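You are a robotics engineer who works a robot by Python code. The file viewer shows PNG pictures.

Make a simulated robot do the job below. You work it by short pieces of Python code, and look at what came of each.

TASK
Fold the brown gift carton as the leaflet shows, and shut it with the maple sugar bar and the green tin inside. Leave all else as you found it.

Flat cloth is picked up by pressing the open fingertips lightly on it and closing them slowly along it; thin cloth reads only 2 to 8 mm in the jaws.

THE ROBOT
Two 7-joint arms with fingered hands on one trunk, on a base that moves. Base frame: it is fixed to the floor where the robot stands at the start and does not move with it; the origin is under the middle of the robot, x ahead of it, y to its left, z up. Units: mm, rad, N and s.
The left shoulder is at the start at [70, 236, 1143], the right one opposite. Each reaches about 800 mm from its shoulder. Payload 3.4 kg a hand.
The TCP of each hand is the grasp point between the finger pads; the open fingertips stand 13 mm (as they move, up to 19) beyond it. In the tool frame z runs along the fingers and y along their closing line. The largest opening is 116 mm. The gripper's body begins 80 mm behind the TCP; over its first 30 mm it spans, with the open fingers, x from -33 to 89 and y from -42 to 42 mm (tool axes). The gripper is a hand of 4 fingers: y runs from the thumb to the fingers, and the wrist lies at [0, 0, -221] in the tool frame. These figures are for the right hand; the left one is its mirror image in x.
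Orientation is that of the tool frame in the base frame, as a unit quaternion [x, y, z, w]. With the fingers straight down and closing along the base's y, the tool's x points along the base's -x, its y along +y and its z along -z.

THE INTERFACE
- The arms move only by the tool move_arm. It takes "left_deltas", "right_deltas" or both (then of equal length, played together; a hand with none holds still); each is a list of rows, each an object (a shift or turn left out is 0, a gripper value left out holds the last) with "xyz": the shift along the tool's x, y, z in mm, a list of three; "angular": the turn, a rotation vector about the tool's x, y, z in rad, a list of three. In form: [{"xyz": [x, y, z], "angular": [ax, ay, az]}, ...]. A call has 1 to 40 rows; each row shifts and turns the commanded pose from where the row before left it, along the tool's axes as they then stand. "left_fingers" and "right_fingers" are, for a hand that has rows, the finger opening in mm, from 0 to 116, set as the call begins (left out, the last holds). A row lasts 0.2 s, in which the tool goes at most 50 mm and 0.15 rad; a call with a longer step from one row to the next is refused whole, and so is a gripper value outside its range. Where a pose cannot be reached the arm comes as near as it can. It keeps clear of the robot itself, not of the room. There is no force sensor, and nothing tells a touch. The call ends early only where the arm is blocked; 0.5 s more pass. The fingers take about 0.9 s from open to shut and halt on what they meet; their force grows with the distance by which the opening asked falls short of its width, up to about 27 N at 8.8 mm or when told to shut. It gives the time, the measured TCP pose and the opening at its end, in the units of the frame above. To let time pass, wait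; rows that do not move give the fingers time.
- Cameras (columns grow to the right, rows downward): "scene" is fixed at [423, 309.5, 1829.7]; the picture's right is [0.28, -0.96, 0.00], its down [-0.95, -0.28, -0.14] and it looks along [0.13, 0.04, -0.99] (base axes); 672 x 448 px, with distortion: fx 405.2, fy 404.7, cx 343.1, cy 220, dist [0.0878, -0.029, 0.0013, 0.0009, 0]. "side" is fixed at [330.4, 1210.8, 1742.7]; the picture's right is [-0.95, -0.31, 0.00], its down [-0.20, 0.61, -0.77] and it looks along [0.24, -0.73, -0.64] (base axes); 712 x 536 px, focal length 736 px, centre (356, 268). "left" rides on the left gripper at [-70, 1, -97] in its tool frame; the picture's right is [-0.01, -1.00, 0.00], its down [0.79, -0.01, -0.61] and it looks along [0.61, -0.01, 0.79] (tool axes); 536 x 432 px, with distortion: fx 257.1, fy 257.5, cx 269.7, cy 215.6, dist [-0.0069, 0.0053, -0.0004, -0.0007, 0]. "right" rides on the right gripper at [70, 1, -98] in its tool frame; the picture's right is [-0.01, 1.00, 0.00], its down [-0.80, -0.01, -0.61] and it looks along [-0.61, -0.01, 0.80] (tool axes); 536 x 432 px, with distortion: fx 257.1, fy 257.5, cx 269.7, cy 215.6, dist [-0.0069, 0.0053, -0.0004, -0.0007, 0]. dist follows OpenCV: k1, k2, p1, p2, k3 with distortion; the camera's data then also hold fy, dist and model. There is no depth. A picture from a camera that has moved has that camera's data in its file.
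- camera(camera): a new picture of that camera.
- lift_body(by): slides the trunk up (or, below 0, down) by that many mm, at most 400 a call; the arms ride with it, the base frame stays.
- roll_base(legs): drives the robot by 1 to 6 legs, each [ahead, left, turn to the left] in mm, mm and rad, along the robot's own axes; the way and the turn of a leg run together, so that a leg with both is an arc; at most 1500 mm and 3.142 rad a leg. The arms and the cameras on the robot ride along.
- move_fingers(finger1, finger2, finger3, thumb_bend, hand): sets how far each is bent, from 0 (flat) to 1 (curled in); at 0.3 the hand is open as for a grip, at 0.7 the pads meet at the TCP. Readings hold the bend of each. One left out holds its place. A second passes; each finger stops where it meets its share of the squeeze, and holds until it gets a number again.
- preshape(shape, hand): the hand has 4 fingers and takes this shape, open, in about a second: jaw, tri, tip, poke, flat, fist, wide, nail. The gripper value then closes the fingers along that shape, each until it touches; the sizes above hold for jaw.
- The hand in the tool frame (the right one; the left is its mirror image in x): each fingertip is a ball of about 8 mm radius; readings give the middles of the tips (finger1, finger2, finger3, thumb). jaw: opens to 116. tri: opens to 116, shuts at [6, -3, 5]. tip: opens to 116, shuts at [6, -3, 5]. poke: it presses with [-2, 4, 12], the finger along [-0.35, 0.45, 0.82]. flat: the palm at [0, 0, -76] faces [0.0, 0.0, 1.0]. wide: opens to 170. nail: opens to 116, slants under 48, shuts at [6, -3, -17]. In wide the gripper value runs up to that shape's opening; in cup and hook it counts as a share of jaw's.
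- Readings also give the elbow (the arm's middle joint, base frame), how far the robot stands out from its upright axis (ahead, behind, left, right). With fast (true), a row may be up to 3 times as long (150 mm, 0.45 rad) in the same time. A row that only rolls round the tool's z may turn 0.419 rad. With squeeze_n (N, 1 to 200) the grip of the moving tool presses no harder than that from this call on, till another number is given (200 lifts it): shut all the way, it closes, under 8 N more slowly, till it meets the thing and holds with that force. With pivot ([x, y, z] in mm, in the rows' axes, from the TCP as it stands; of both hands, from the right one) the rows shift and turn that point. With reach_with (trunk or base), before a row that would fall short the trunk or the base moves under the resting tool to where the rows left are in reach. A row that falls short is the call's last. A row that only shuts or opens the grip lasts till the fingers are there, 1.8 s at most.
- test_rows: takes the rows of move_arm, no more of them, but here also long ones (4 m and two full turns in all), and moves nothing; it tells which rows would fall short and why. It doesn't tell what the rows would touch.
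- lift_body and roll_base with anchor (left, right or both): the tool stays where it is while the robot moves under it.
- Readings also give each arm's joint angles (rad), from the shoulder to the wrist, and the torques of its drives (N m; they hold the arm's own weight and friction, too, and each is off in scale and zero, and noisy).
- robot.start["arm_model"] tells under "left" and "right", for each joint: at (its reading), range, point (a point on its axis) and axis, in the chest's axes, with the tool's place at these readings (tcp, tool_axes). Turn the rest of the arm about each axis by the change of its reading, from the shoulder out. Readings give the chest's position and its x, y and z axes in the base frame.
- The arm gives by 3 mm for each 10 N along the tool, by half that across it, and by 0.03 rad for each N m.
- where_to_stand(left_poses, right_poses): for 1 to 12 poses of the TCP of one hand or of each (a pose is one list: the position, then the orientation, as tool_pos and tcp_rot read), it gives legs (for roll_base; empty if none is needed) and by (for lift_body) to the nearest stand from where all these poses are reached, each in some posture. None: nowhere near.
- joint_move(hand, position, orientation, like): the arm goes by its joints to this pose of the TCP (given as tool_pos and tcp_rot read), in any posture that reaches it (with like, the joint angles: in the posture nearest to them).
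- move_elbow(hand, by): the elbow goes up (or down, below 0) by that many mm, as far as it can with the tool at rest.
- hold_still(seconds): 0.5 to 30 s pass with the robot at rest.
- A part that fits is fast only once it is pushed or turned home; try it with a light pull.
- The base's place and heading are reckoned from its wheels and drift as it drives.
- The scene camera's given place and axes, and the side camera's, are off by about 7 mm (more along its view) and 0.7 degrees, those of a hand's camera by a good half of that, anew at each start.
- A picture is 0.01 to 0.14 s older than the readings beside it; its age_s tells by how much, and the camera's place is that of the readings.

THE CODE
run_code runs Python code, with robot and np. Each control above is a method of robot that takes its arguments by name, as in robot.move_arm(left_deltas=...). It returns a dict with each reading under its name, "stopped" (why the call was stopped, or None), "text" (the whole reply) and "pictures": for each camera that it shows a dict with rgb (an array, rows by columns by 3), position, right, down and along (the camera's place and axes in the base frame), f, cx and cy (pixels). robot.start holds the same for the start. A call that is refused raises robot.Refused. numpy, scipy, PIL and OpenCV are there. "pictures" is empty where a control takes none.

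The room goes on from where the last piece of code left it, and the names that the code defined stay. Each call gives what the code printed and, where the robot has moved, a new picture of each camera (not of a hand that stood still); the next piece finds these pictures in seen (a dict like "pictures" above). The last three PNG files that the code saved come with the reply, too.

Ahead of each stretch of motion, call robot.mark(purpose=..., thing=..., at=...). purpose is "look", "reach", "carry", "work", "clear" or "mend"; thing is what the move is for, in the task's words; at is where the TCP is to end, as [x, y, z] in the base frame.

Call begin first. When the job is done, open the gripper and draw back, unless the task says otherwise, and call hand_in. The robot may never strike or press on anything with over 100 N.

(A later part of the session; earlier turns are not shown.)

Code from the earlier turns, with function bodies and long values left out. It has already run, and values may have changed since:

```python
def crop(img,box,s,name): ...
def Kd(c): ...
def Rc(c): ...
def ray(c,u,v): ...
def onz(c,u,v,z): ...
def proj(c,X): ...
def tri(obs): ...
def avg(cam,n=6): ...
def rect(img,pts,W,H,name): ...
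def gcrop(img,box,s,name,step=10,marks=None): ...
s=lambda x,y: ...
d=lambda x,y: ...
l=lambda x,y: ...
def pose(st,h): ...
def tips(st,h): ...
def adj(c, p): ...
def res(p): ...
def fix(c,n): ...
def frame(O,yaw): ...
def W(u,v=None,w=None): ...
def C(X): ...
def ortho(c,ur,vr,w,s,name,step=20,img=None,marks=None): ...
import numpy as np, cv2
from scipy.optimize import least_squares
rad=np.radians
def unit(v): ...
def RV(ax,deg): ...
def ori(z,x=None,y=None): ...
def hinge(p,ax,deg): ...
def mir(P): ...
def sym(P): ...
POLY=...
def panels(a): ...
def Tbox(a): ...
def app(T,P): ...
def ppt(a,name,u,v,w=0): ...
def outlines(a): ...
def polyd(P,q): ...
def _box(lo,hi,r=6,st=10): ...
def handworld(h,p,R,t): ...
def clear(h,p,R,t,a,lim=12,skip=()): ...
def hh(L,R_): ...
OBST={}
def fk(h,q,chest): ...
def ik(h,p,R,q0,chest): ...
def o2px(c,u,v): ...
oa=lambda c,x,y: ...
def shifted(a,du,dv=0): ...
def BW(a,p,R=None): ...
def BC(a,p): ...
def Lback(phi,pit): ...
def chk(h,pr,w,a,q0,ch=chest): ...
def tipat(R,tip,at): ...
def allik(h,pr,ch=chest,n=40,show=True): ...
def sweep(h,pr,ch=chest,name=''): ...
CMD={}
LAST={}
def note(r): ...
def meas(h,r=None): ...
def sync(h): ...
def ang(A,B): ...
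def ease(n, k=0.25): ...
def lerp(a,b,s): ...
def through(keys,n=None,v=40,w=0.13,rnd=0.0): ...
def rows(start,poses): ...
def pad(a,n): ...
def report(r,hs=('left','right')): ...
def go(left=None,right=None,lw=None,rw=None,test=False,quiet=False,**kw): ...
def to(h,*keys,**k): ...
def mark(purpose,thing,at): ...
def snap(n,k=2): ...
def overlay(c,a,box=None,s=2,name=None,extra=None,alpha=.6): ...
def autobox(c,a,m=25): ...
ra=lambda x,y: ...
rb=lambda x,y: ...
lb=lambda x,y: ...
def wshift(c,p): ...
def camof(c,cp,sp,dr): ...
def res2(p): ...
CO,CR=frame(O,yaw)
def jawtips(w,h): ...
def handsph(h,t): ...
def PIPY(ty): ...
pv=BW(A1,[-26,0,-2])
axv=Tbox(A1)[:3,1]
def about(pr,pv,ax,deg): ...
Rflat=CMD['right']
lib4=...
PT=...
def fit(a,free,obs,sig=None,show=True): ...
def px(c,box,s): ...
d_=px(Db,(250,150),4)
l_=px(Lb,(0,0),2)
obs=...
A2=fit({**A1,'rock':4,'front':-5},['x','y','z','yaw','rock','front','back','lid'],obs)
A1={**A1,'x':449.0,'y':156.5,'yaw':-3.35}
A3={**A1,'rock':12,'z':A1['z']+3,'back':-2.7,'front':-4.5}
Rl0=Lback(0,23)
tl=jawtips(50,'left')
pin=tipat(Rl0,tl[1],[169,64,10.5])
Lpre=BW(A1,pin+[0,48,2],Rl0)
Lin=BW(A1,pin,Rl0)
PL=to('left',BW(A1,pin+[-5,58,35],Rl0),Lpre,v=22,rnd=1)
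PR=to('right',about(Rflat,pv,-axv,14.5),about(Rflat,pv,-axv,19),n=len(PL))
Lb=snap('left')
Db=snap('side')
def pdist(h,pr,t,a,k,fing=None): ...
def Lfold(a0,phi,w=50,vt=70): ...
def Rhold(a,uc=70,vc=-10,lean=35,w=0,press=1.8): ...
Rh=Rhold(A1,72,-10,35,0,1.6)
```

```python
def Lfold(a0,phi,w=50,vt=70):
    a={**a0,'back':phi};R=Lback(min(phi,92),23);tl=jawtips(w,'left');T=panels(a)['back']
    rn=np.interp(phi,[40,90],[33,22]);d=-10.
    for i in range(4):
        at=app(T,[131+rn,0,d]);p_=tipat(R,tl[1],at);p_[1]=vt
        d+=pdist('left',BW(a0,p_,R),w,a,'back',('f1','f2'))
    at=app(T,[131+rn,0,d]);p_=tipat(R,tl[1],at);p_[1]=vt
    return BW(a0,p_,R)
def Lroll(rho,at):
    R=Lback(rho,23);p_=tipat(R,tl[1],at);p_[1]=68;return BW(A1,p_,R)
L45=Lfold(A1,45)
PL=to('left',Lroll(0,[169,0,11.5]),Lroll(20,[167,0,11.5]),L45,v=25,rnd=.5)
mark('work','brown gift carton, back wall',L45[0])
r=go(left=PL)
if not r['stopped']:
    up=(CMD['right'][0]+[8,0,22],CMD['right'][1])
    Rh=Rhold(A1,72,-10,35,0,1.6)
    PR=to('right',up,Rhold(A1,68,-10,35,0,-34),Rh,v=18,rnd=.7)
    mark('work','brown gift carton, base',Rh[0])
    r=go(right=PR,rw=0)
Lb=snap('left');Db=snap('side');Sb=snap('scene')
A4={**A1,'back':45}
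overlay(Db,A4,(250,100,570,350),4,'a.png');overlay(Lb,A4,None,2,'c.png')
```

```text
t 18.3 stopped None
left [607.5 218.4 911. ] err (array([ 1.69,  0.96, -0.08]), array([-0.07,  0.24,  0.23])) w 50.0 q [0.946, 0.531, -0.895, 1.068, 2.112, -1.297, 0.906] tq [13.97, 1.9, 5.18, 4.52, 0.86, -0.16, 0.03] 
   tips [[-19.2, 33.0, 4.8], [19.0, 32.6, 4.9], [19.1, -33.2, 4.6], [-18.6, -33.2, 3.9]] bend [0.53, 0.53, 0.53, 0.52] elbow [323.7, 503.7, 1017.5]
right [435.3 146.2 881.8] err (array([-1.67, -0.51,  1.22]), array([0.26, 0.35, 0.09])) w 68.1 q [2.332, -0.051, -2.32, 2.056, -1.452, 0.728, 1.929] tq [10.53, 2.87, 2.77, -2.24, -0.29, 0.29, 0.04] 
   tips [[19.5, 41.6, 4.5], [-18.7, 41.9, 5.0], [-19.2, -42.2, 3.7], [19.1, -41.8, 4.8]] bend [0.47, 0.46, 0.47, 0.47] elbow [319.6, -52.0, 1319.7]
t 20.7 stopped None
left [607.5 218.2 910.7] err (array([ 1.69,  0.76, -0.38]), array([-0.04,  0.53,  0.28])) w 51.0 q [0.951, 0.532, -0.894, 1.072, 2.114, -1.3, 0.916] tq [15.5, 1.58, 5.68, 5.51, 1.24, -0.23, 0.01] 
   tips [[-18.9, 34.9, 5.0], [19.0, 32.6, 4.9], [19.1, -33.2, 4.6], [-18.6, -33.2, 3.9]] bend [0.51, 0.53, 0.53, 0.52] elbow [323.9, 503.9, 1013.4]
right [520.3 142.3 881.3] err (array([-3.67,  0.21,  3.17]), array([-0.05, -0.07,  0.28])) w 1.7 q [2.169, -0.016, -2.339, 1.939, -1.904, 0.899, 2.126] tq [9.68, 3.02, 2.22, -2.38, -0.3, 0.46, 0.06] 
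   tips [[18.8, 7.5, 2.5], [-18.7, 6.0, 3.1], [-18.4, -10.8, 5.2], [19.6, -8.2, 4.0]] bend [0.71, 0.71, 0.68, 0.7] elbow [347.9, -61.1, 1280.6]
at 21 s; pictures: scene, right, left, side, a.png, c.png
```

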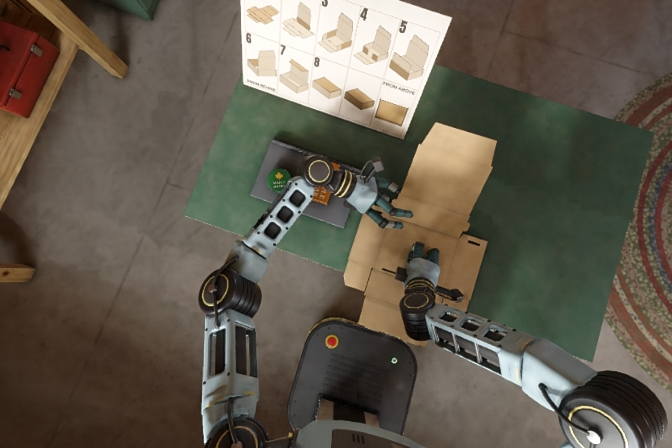

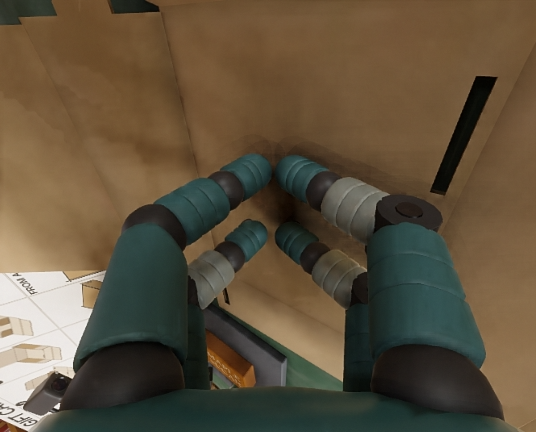

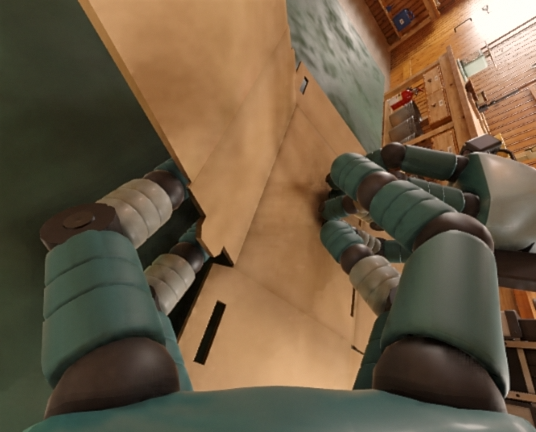

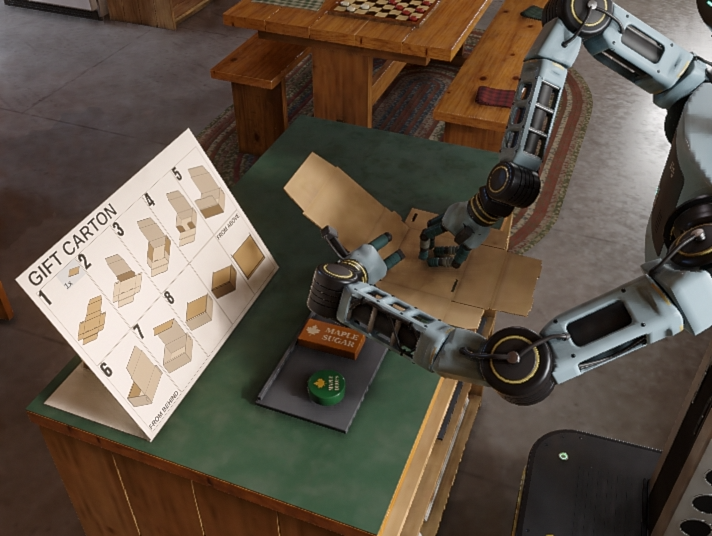

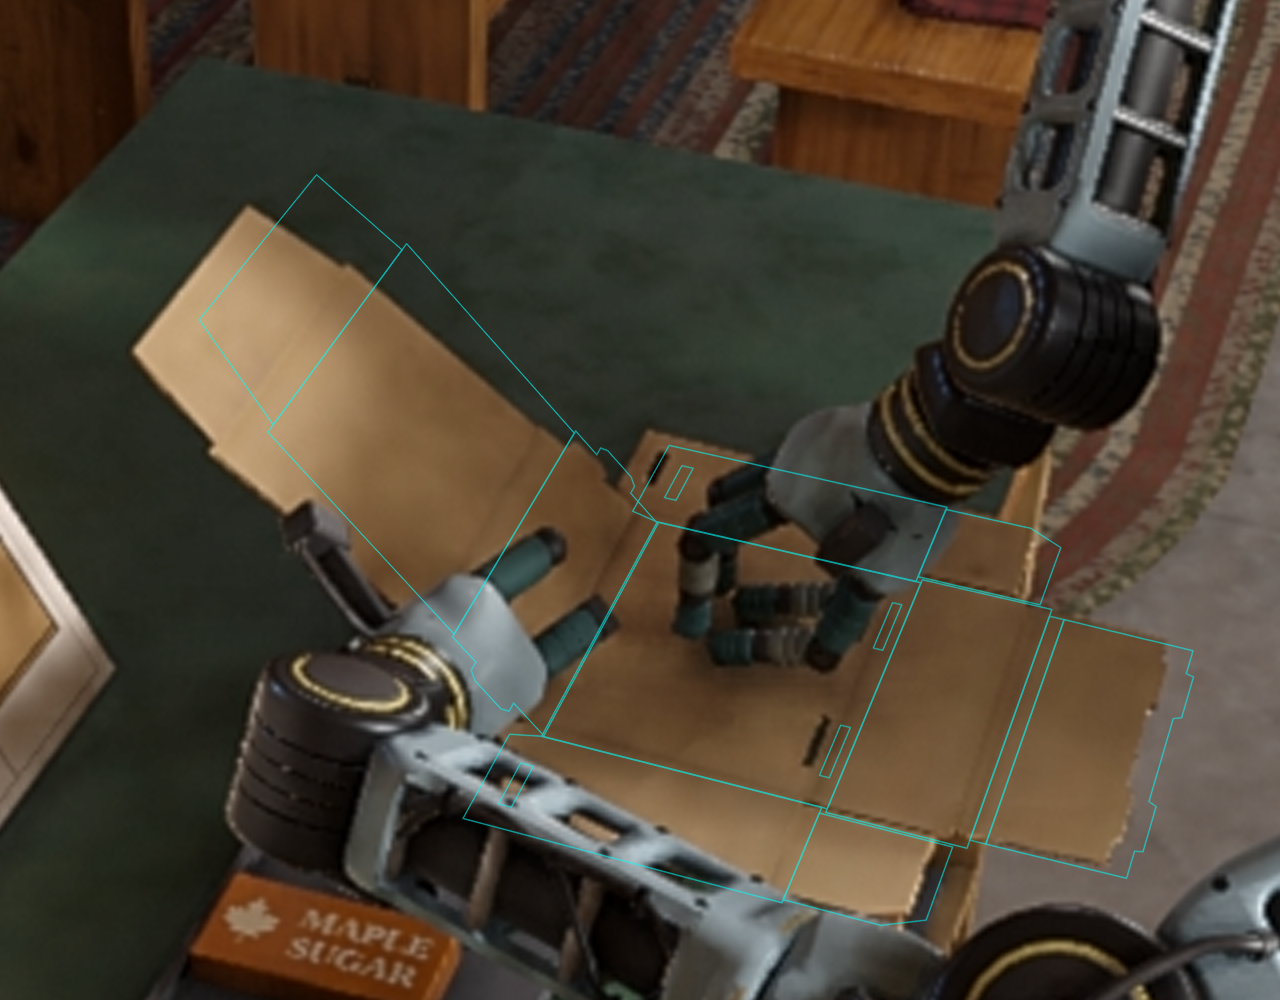

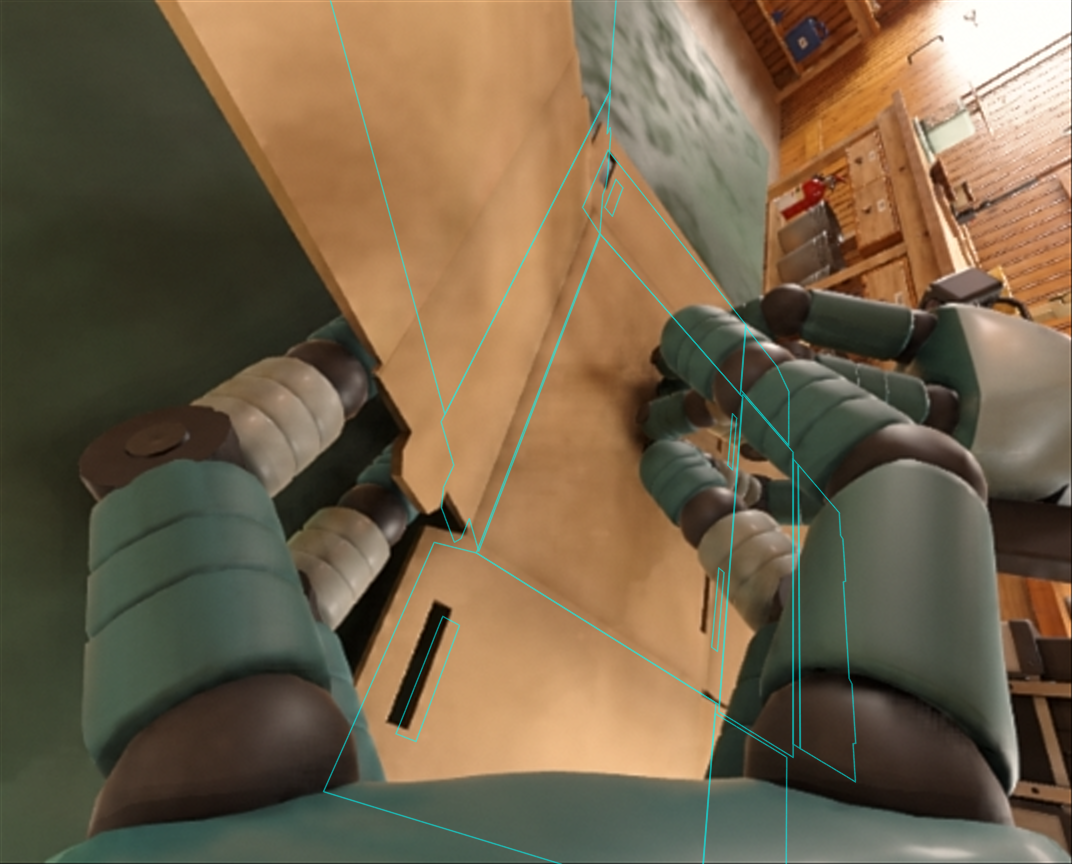

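```python
Rb=snap('right')
d_=px(Db,(250,100),4);l_=px(Lb,(0,0),2);r_=px(Rb,(0,0),1)
obs=[d_('tuckL',132,350),d_('tuckR',248,205),d_('lidL',209,453),d_('lidR',348,265),d_('sRb',649,430),d_('ssR',657,469),d_('slotL',817,742),d_('inL',1108,866),d_('inR',1167,646),d_('eL',910,913),
 l_('ssL',420,665),l_('BL',466,535),l_('backL',378,372),l_('ssR',611,171),l_('FL',706,693),l_('sLb0',428,527),r_('slotR',466,140),r_('BR',160,11)]
A4=fit({**A1,'rock':1,'back':35,'edge':-20},['x','y','yaw','rock','front','back','lid'],obs)
overlay(Db,A4,(250,100,570,350),3,'a.png');overlay(Lb,A4,None,2,'c.png');overlay(Rb,A4,None,2,'b.png')
print(BC({**A4,'rock':0},meas('right')[0]),BC({**A4,'rock':0},tips(LAST,'right')),BC({**A4,'rock':0},tips(LAST,'left')))
```

```text
{'x': '458.2+-0.6', 'y': '152.8+-0.9', 'yaw': '-2.1+-0.2', 'rock': '2.7+-0.3', 'front': '1.2+-0.9', 'back': '33.6+-0.6', 'lid': '-0.1+-0.8'} cam shifts [ 0.1  0.2 -0.4  0.7  0.   0.  -2.3 -2.  -1.4]
[('tuckL', [-0.0, 0.3]), ('tuckR', [-0.4, -0.0]), ('lidL', [0.7, -0.3]), ('lidR', [-0.3, -0.7]), ('sRb', [-0.8, -0.3]), ('ssR', [0.0, -0.4]), ('slotL', [0.3, -0.0]), ('inL', [0.2, 0.9]), ('inR', [0.3, -0.5]), ('eL', [0.2, -0.0]), ('ssL', [0.8, 0.1]), ('BL', [0.9, -1.3]), ('backL', [-0.1, 4.2]), ('ssR', [-1.2, -0.3]), ('FL', [0.1, 0.7]), ('sLb0', [-1.6, -1.3]), ('slotR', [-0.3, 0.8]), ('BR', [0.2, -4.3])]
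[62.4 -8.2 18.3] [[ 57.4 -27.   11.9]
 [ 59.6  10.5  12.3]
 [ 74.6  10.   20.2]
 [ 71.1 -28.   19.7]] [[184.7  70.   34.9]
 [156.2  80.4  12.1]
 [109.7  63.3  55.4]
 [136.5  53.1  80. ]]
at 21 s; pictures: a.png, c.png, b.png
```

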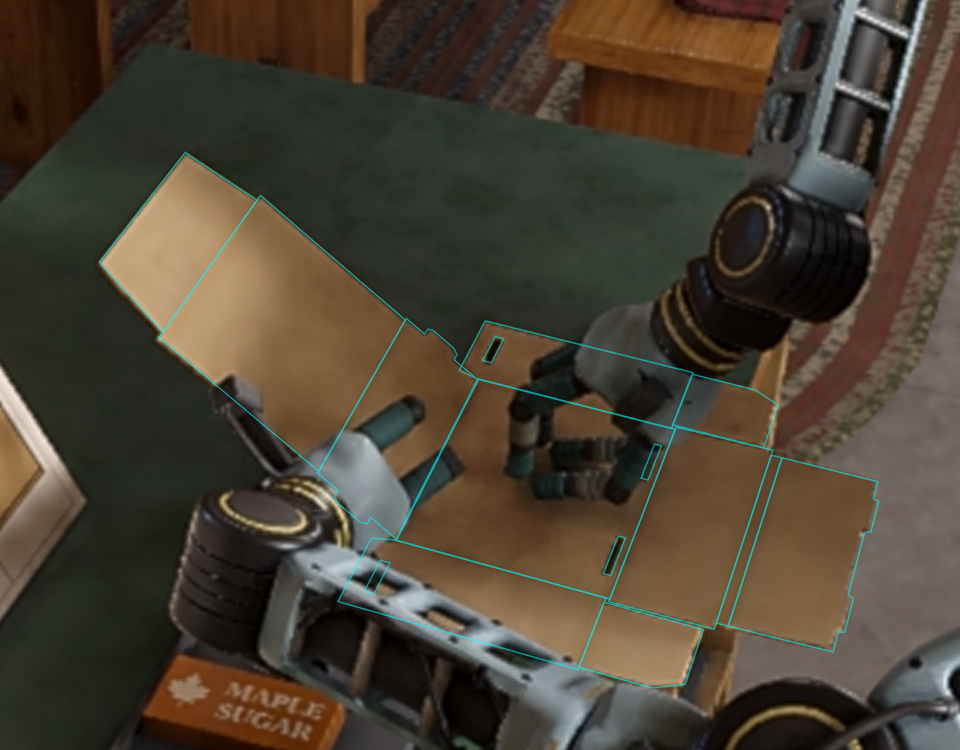

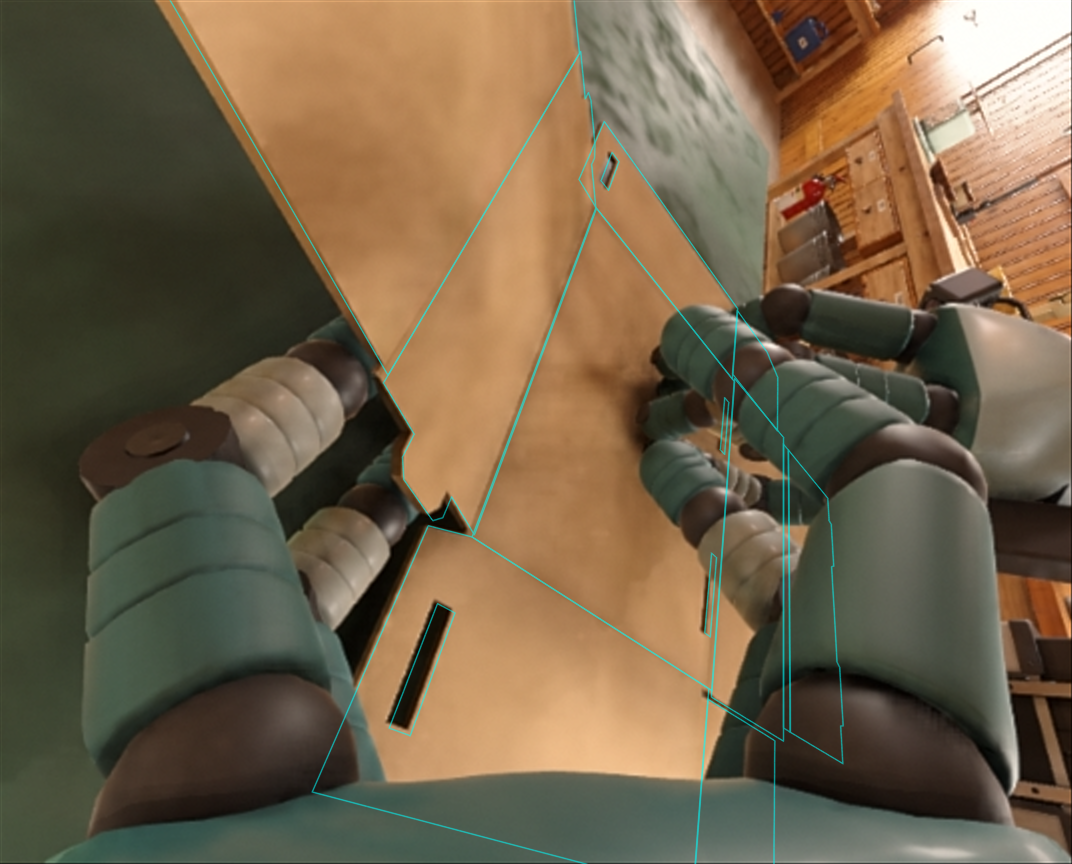

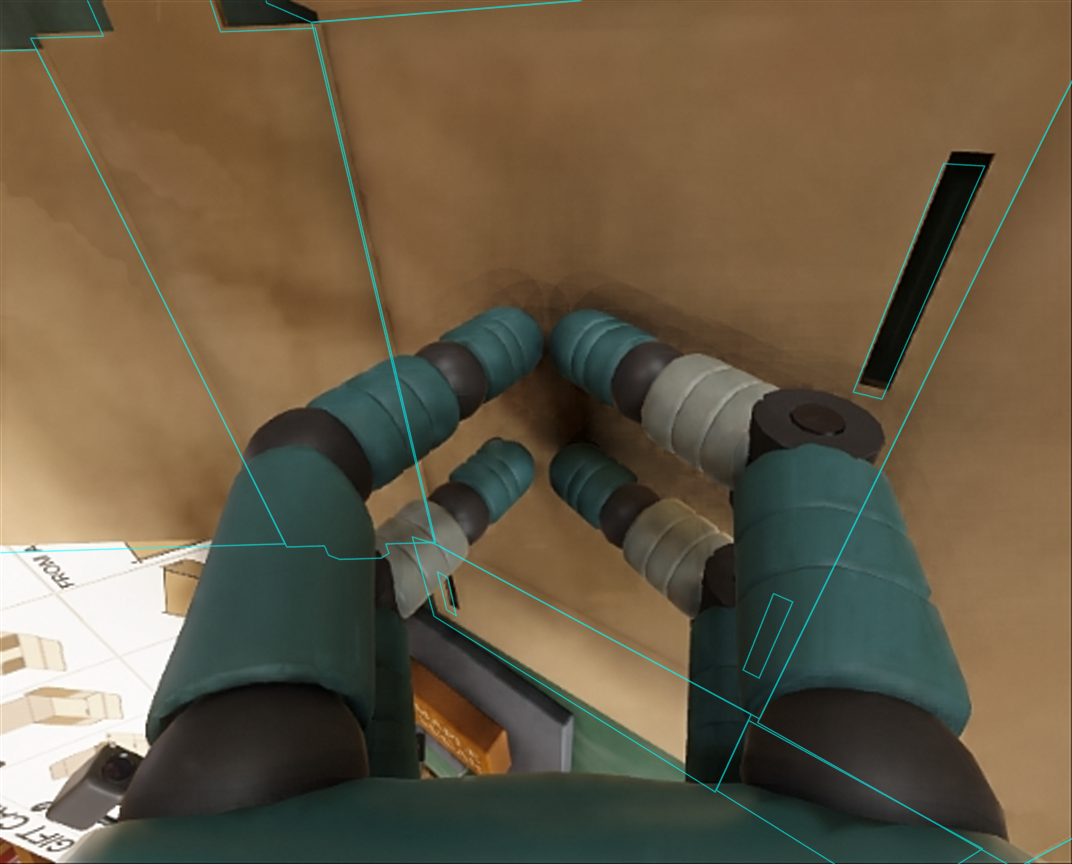

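```python
A5={**A4,'rock':0,'front':0,'lid':0};A5.pop('back')
keysL=[Lfold(A5,ph) for ph in (42,50,58,66,74,82,90,98)]
for ph,L in zip((42,50,58,66,74,82,90,98),keysL):
    a={**A5,'back':ph};print(ph,clear('left',*L,50,a,6),clear('right',*CMD['right'],0,a,6),hh((*L,50),(*CMD['right'],0)))
PL=to('left',*keysL[1:],v=14,w=.11)
Rh=(CMD['right'][0]+[0,0,-2.5],CMD['right'][1])
mark('work','brown gift carton, back wall',keysL[-1][0])
r=go(left=PL,right=to('right',Rh,n=2))
Lb=snap('left');Db=snap('side');Sb=snap('scene');Rb=snap('right')
A6={**A5,'back':96}
overlay(Db,A6,(280,60,570,350),3.5,'a.png');overlay(Lb,A6,None,2,'c.png');overlay(Rb,A6,None,2,'b.png')
```

```text
42 ['back:f2m -0.1(out)', 'lid:f1d 1.7(out)', 'TABLE:f2t 4.8'] ['base:f1t -1.6(in)', 'TABLE:f1t 0.4'] (50.5, 'f3t', 'f3p')
50 ['back:f2m -0.1(out)', 'lid:f1m 1.0(out)'] ['base:f1t -1.6(in)', 'TABLE:f1t 0.4'] (46.8, 'f3t', 'f3p')
58 ['back:f2m -0.1(out)', 'lid:f1m 0.7(out)'] ['base:f1t -1.6(in)', 'TABLE:f1t 0.4'] (43.2, 'f4t', 'f3p')
66 ['back:f2m -0.0(out)', 'lid:f1m 0.6(out)'] ['base:f1t -1.6(in)', 'TABLE:f1t 0.4'] (34.9, 'f4t', 'f3p')
74 ['back:f2m -0.0(out)', 'lid:f1m 0.7(out)'] ['base:f1t -1.6(in)', 'TABLE:f1t 0.4'] (29.4, 'f4t', 'f3p')
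82 ['back:f2m 0.0(out)', 'lid:f1m 0.4(out)'] ['base:f1t -1.6(in)', 'TABLE:f1t 0.4'] (27.9, 'f4t', 'f3p')
90 ['back:f1t 0.0(out)', 'lid:f1m 0.0(out)'] ['base:f1t -1.6(in)', 'TABLE:f1t 0.4'] (29.7, 'f4t', 'f3m')
98 ['back:f2t 0.0(out)', 'lid:f1d 4.5(out)'] ['base:f1t -1.6(in)', 'TABLE:f1t 0.4'] (30.1, 'f4t', 'f3m')
t 23.1 stopped None
left [564.6 220.  903.7] err (array([0.68, 1.02, 0.25]), array([-0.  ,  0.21, -0.01])) w 50.2 q [0.77, 0.653, -0.799, 1.37, 2.049, -1.211, 0.192] tq [13.18, 1.26, 5.42, 4.93, 1.13, -0.21, 0.01] 
   tips [[-18.8, 32.2, 4.0], [19.0, 32.6, 4.9], [19.1, -33.2, 4.6], [-18.6, -33.2, 3.9]] bend [0.53, 0.53, 0.53, 0.52] elbow [287.2, 536.1, 994.0]
right [522.3 141.3 876.3] err (array([-1.67, -0.79,  0.67]), array([ 0.07, -0.15,  0.15])) w 0.0 q [2.114, 0.021, -2.311, 1.934, -1.948, 0.949, 2.11] tq [11.16, 1.86, 4.18, -2.29, -0.36, 0.13, 0.03] 
   tips [[18.8, 3.8, 1.9], [-18.8, 2.5, 2.6], [-19.1, -7.1, 4.1], [19.2, -4.6, 3.5]] bend [0.72, 0.73, 0.71, 0.7] elbow [356.4, -75.6, 1267.5]
at 23 s; pictures: scene, right, left, side, a.png, c.png, b.png
```

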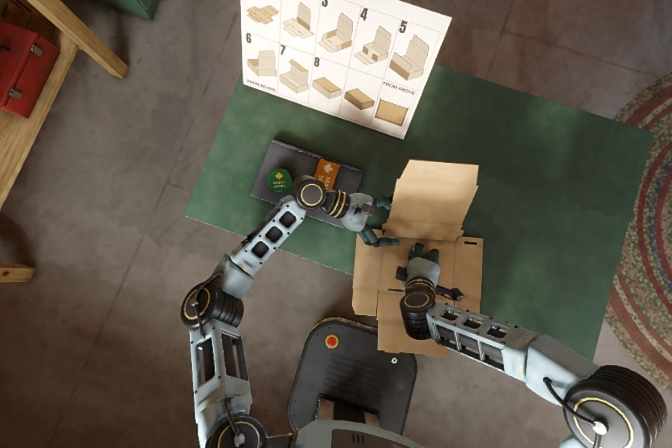

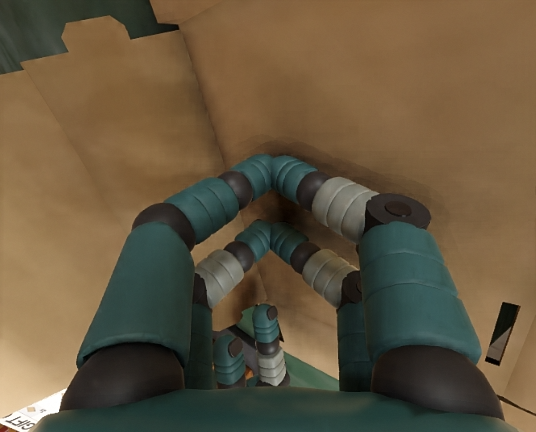

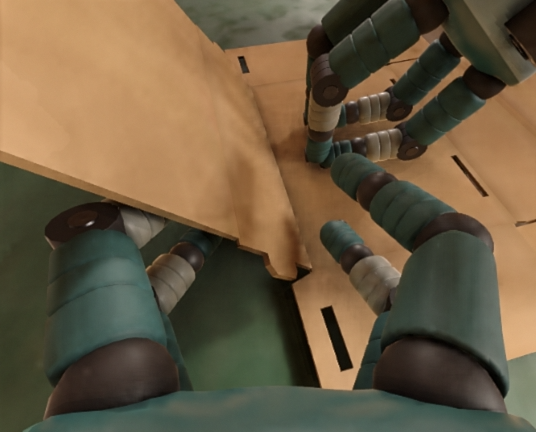

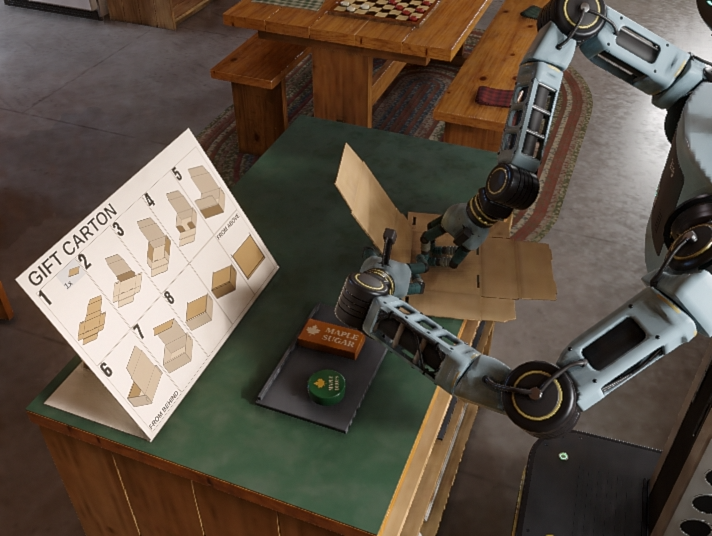

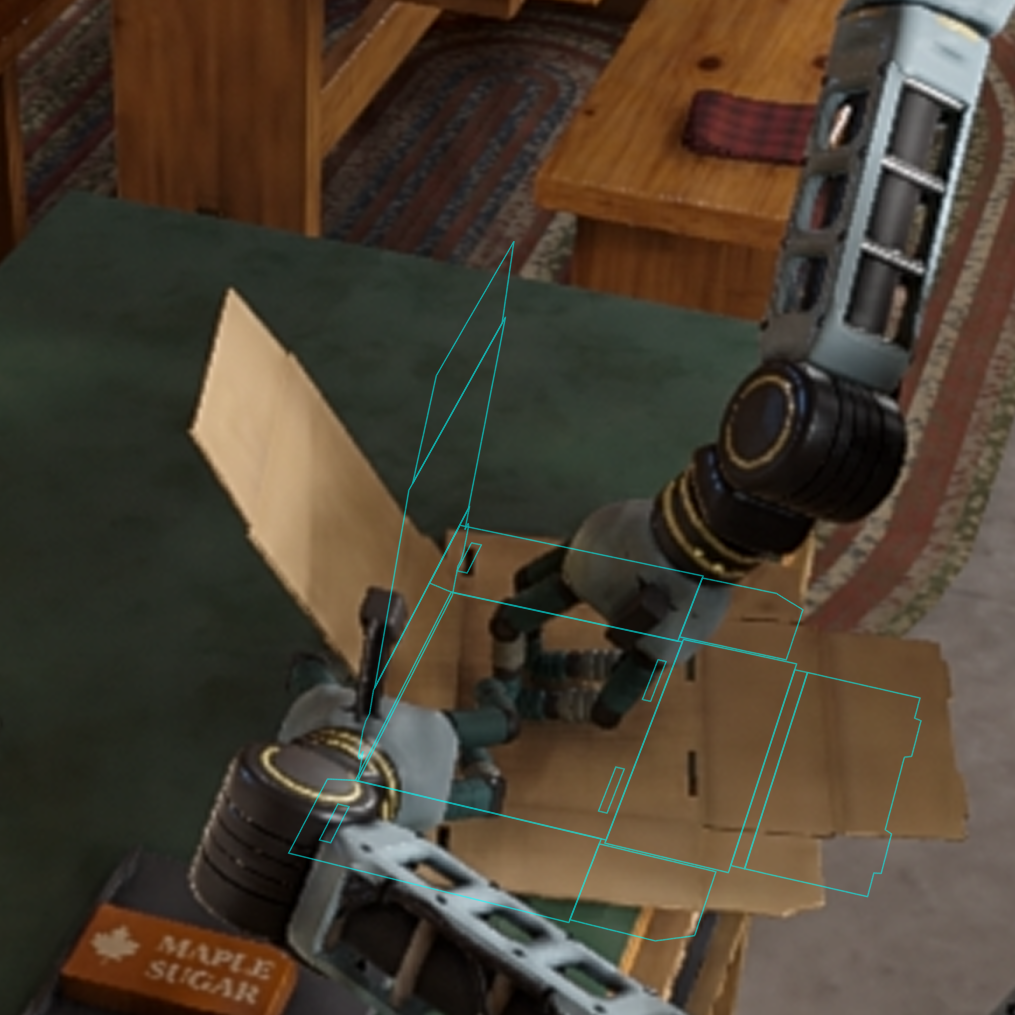

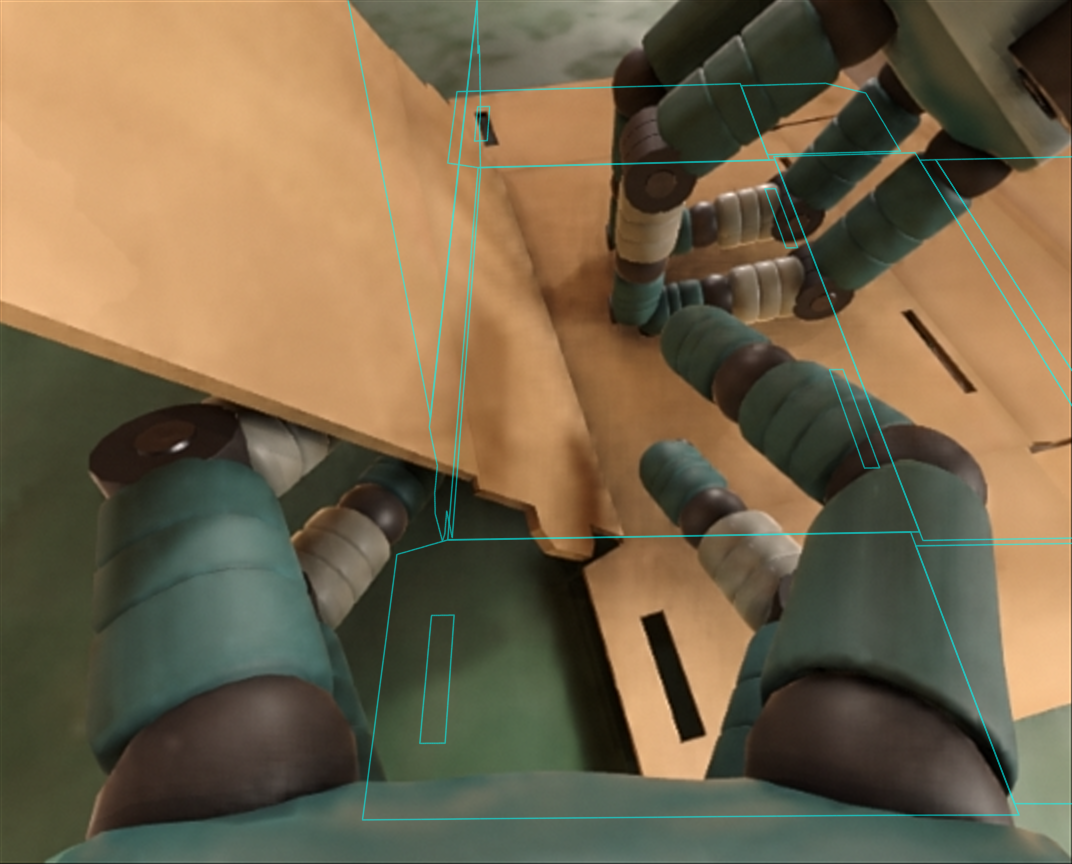

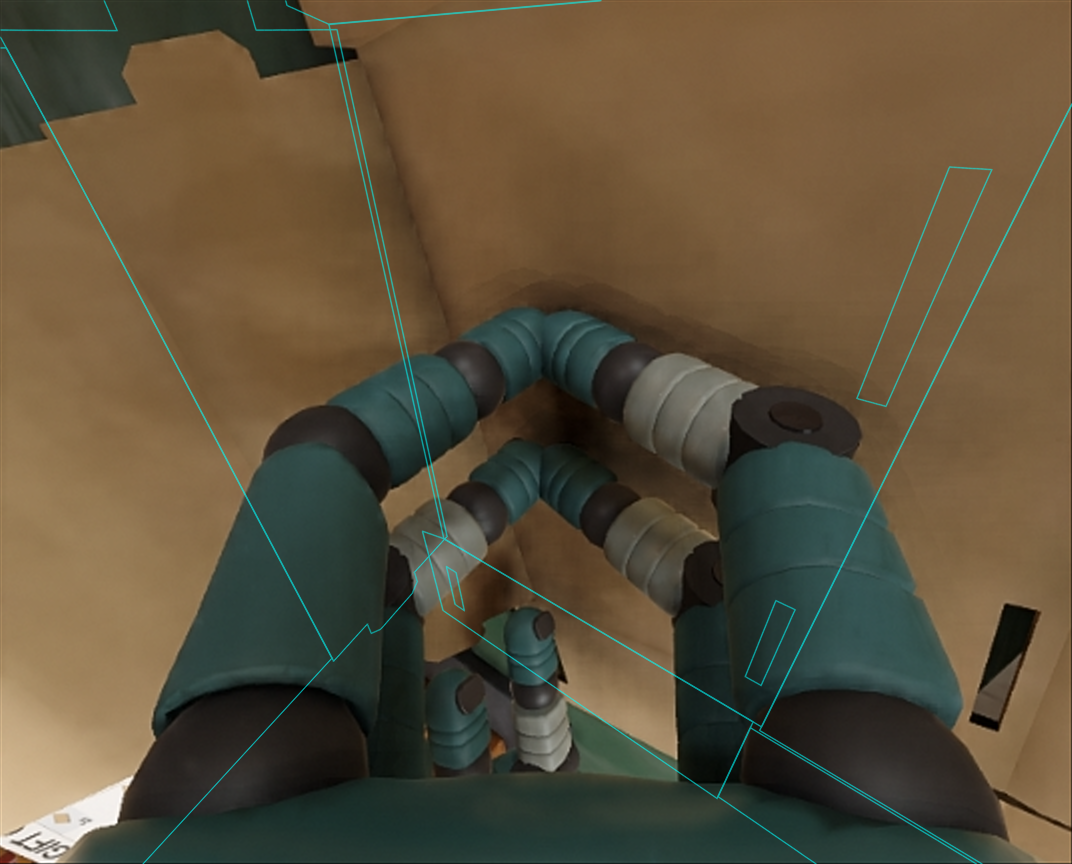

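```python
d_=px(Db,(280,60),3.5);l_=px(Lb,(0,0),2);r_=px(Rb,(0,0),2)
obs=[d_('tuckL',190,432),d_('tuckR',231,288),d_('sRb',446,530),d_('ssR',468,560),d_('slotL',692,774),d_('inL',964,838),d_('inR',939,644),d_('eL',823,903),
 l_('ssL',673,676),l_('BL',622,536),l_('backL',478,477),l_('ssR',486,128),l_('slotL',938,351),l_('sLb0',584,570),r_('slotL',1005,666),r_('BR',357,55),r_('backR',40,125)]
A6=fit({**A5,'rock':0,'back':50,'edge':-2,'yaw':12,'x':435},['x','y','yaw','rock','front','back','lid'],obs)
overlay(Sb,A6,(330,140,510,370),4,'a.png');overlay(Lb,A6,None,2,'c.png');overlay(Rb,A6,None,2,'b.png')
print(BC({**A6,'rock':0},tips(LAST,'right')),BC({**A6,'rock':0},tips(LAST,'left')))
```

```text
{'x': '431.3+-0.7', 'y': '127.2+-0.9', 'yaw': '11.3+-0.1', 'rock': '1.7+-0.2', 'front': '1.2+-0.9', 'back': '54.8+-0.5', 'lid': '0.5+-0.7'} cam shifts [ 0.3  0.  -0.3 -0.5  0.6 -0.6 -1.6 -1.  -1.1]
[('tuckL', [0.1, -0.9]), ('tuckR', [-1.6, -0.5]), ('sRb', [-0.0, -0.4]), ('ssR', [0.1, 0.0]), ('slotL', [0.2, 0.1]), ('inL', [0.9, 0.8]), ('inR', [0.1, -0.4]), ('eL', [0.3, 1.0]), ('ssL', [0.2, -0.3]), ('BL', [0.1, 1.2]), ('backL', [0.5, 7.0]), ('ssR', [-0.5, -1.2]), ('slotL', [-0.3, -0.7]), ('sLb0', [-1.6, -1.8]), ('slotL', [-0.3, 0.6]), ('BR', [-0.1, 0.3]), ('backR', [0.2, -1.3])]
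[[ 85.3 -21.7   9.5]
 [ 96.1  14.3   9.7]
 [104.6  12.4  14. ]
 [ 92.7 -24.   13. ]] [[176.9  46.4  57.3]
 [181.7  59.6  22.2]
 [118.   76.   20.3]
 [113.6  62.6  55.3]]
at 23 s; pictures: a.png, c.png, b.png
```

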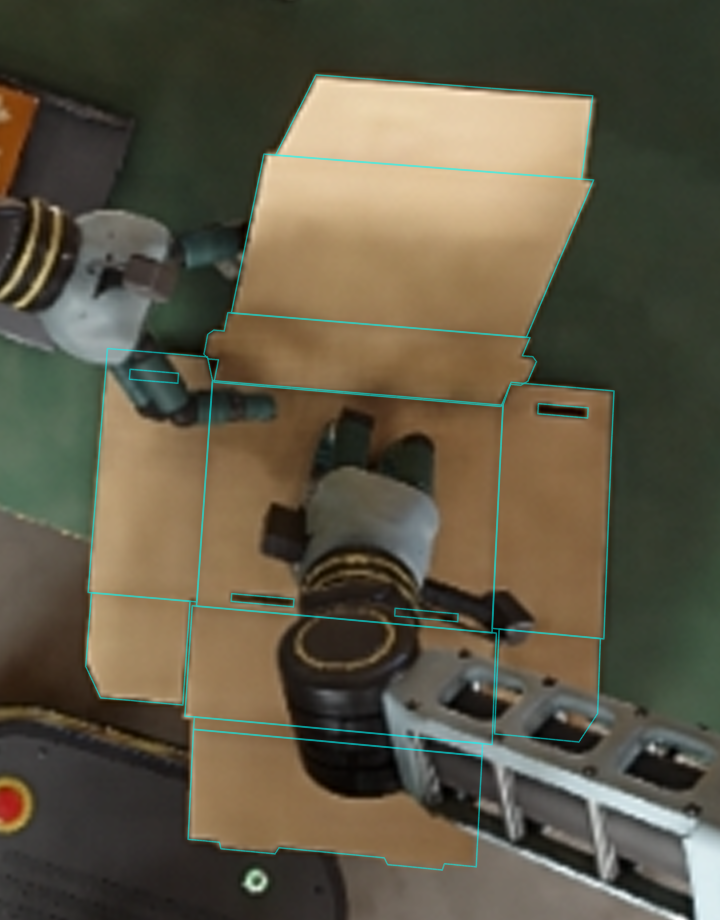

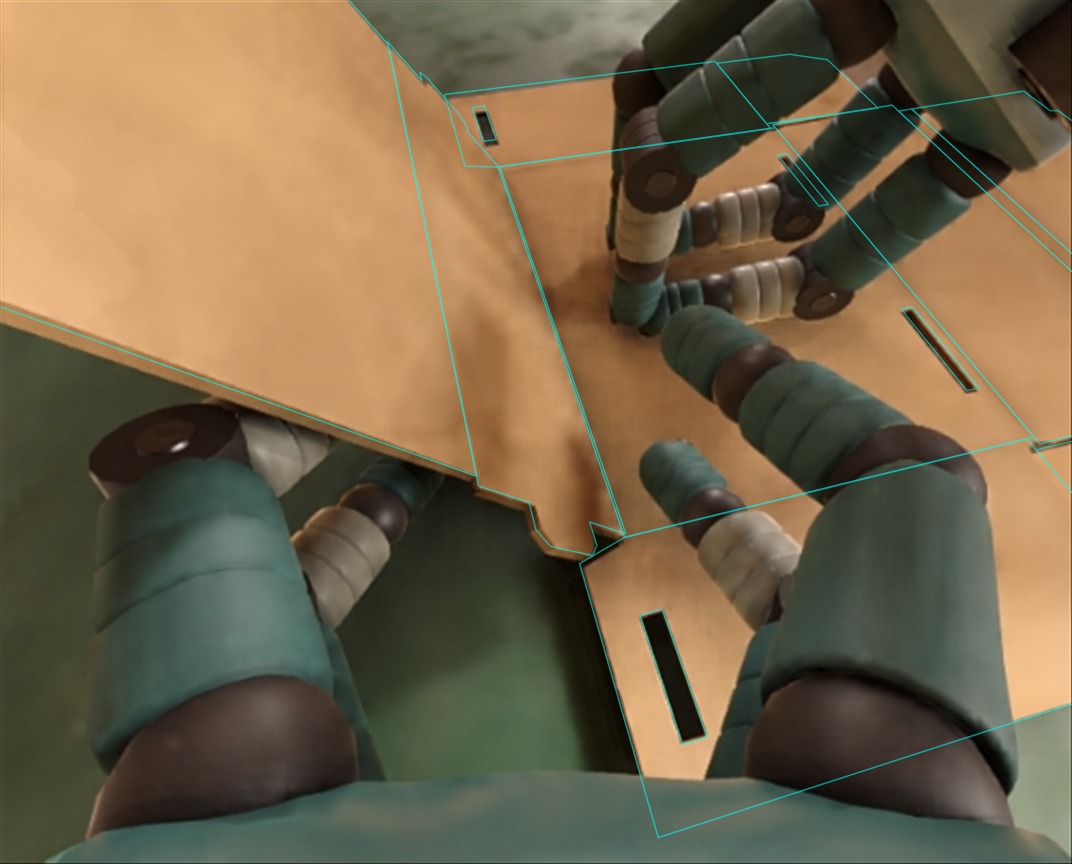

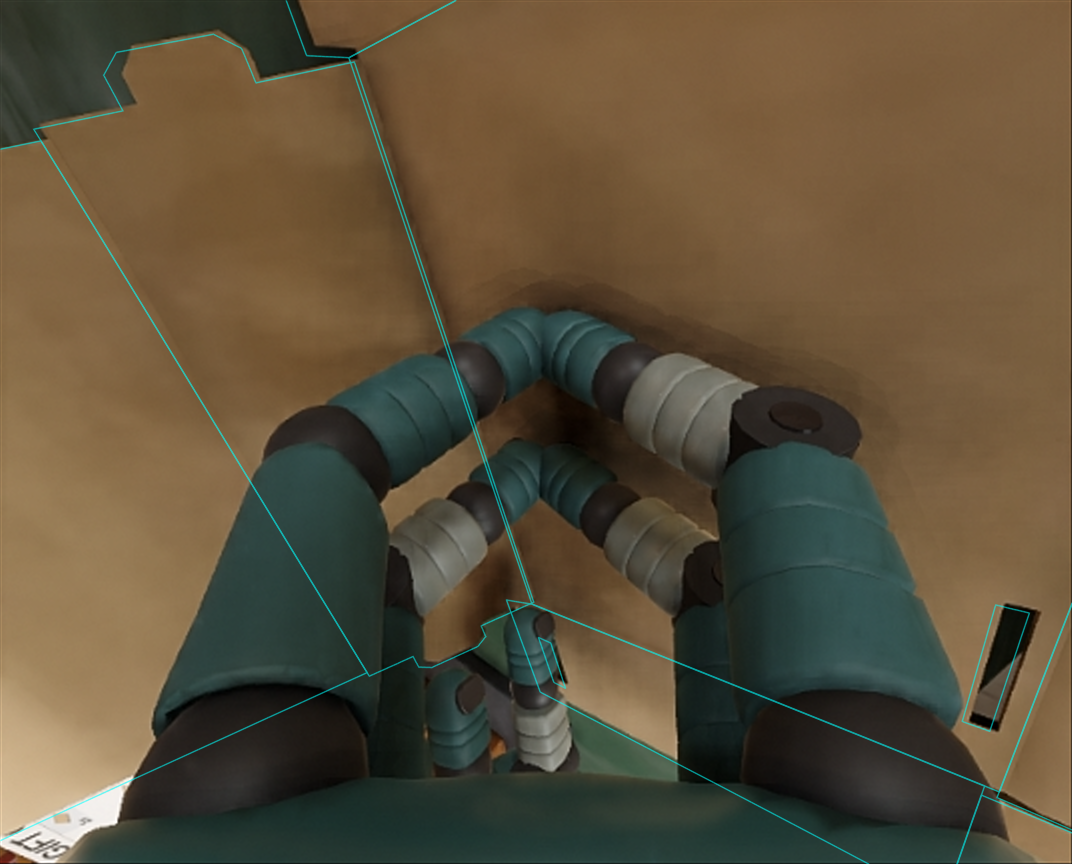

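```python
Lg=CMD['left']
mark('work','brown gift carton, back wall',Lg[0])
r=go(left=[Lg]*4,lw=0)
Lb=snap('left');Db=snap('side');Sb=snap('scene');Rb=snap('right')
A7={**shifted(A5,-25),'back':90}
overlay(Sb,A7,(330,140,510,370),4,'a.png');overlay(Lb,A7,None,2,'c.png');overlay(Db,A7,(300,60,580,350),3.5,'b.png')
```

```text
t 26.3 stopped None
left [563.5 218.4 903.1] err (array([-0.42, -0.58, -0.35]), array([0.07, 0.45, 0.21])) w 6.7 q [0.771, 0.653, -0.801, 1.372, 2.047, -1.211, 0.199] tq [12.63, 2.78, 5.54, 4.28, 0.55, 0.06, -0.13] 
   tips [[-19.3, 19.7, 2.0], [18.4, 1.3, 2.0], [19.2, -12.2, 4.1], [-18.8, 5.4, -2.3]] bend [0.63, 0.74, 0.67, 0.8] elbow [287.2, 536.1, 994.0]
right [521.9 140.1 876.2] err (array([-2.07, -1.99,  0.57]), array([0.13, 0.1 , 0.25])) w 0.0 q [2.112, 0.021, -2.311, 1.934, -1.948, 0.948, 2.112] tq [11.89, 2.33, 4.47, -1.97, -0.31, 0.43, 0.03] 
   tips [[19.3, 4.5, 3.1], [-18.8, 2.5, 2.6], [-19.1, -7.1, 4.1], [19.2, -4.6, 3.5]] bend [0.72, 0.73, 0.71, 0.7] elbow [356.4, -75.6, 1267.5]
at 26 s; pictures: scene, left, side, a.png, c.png, b.png
```

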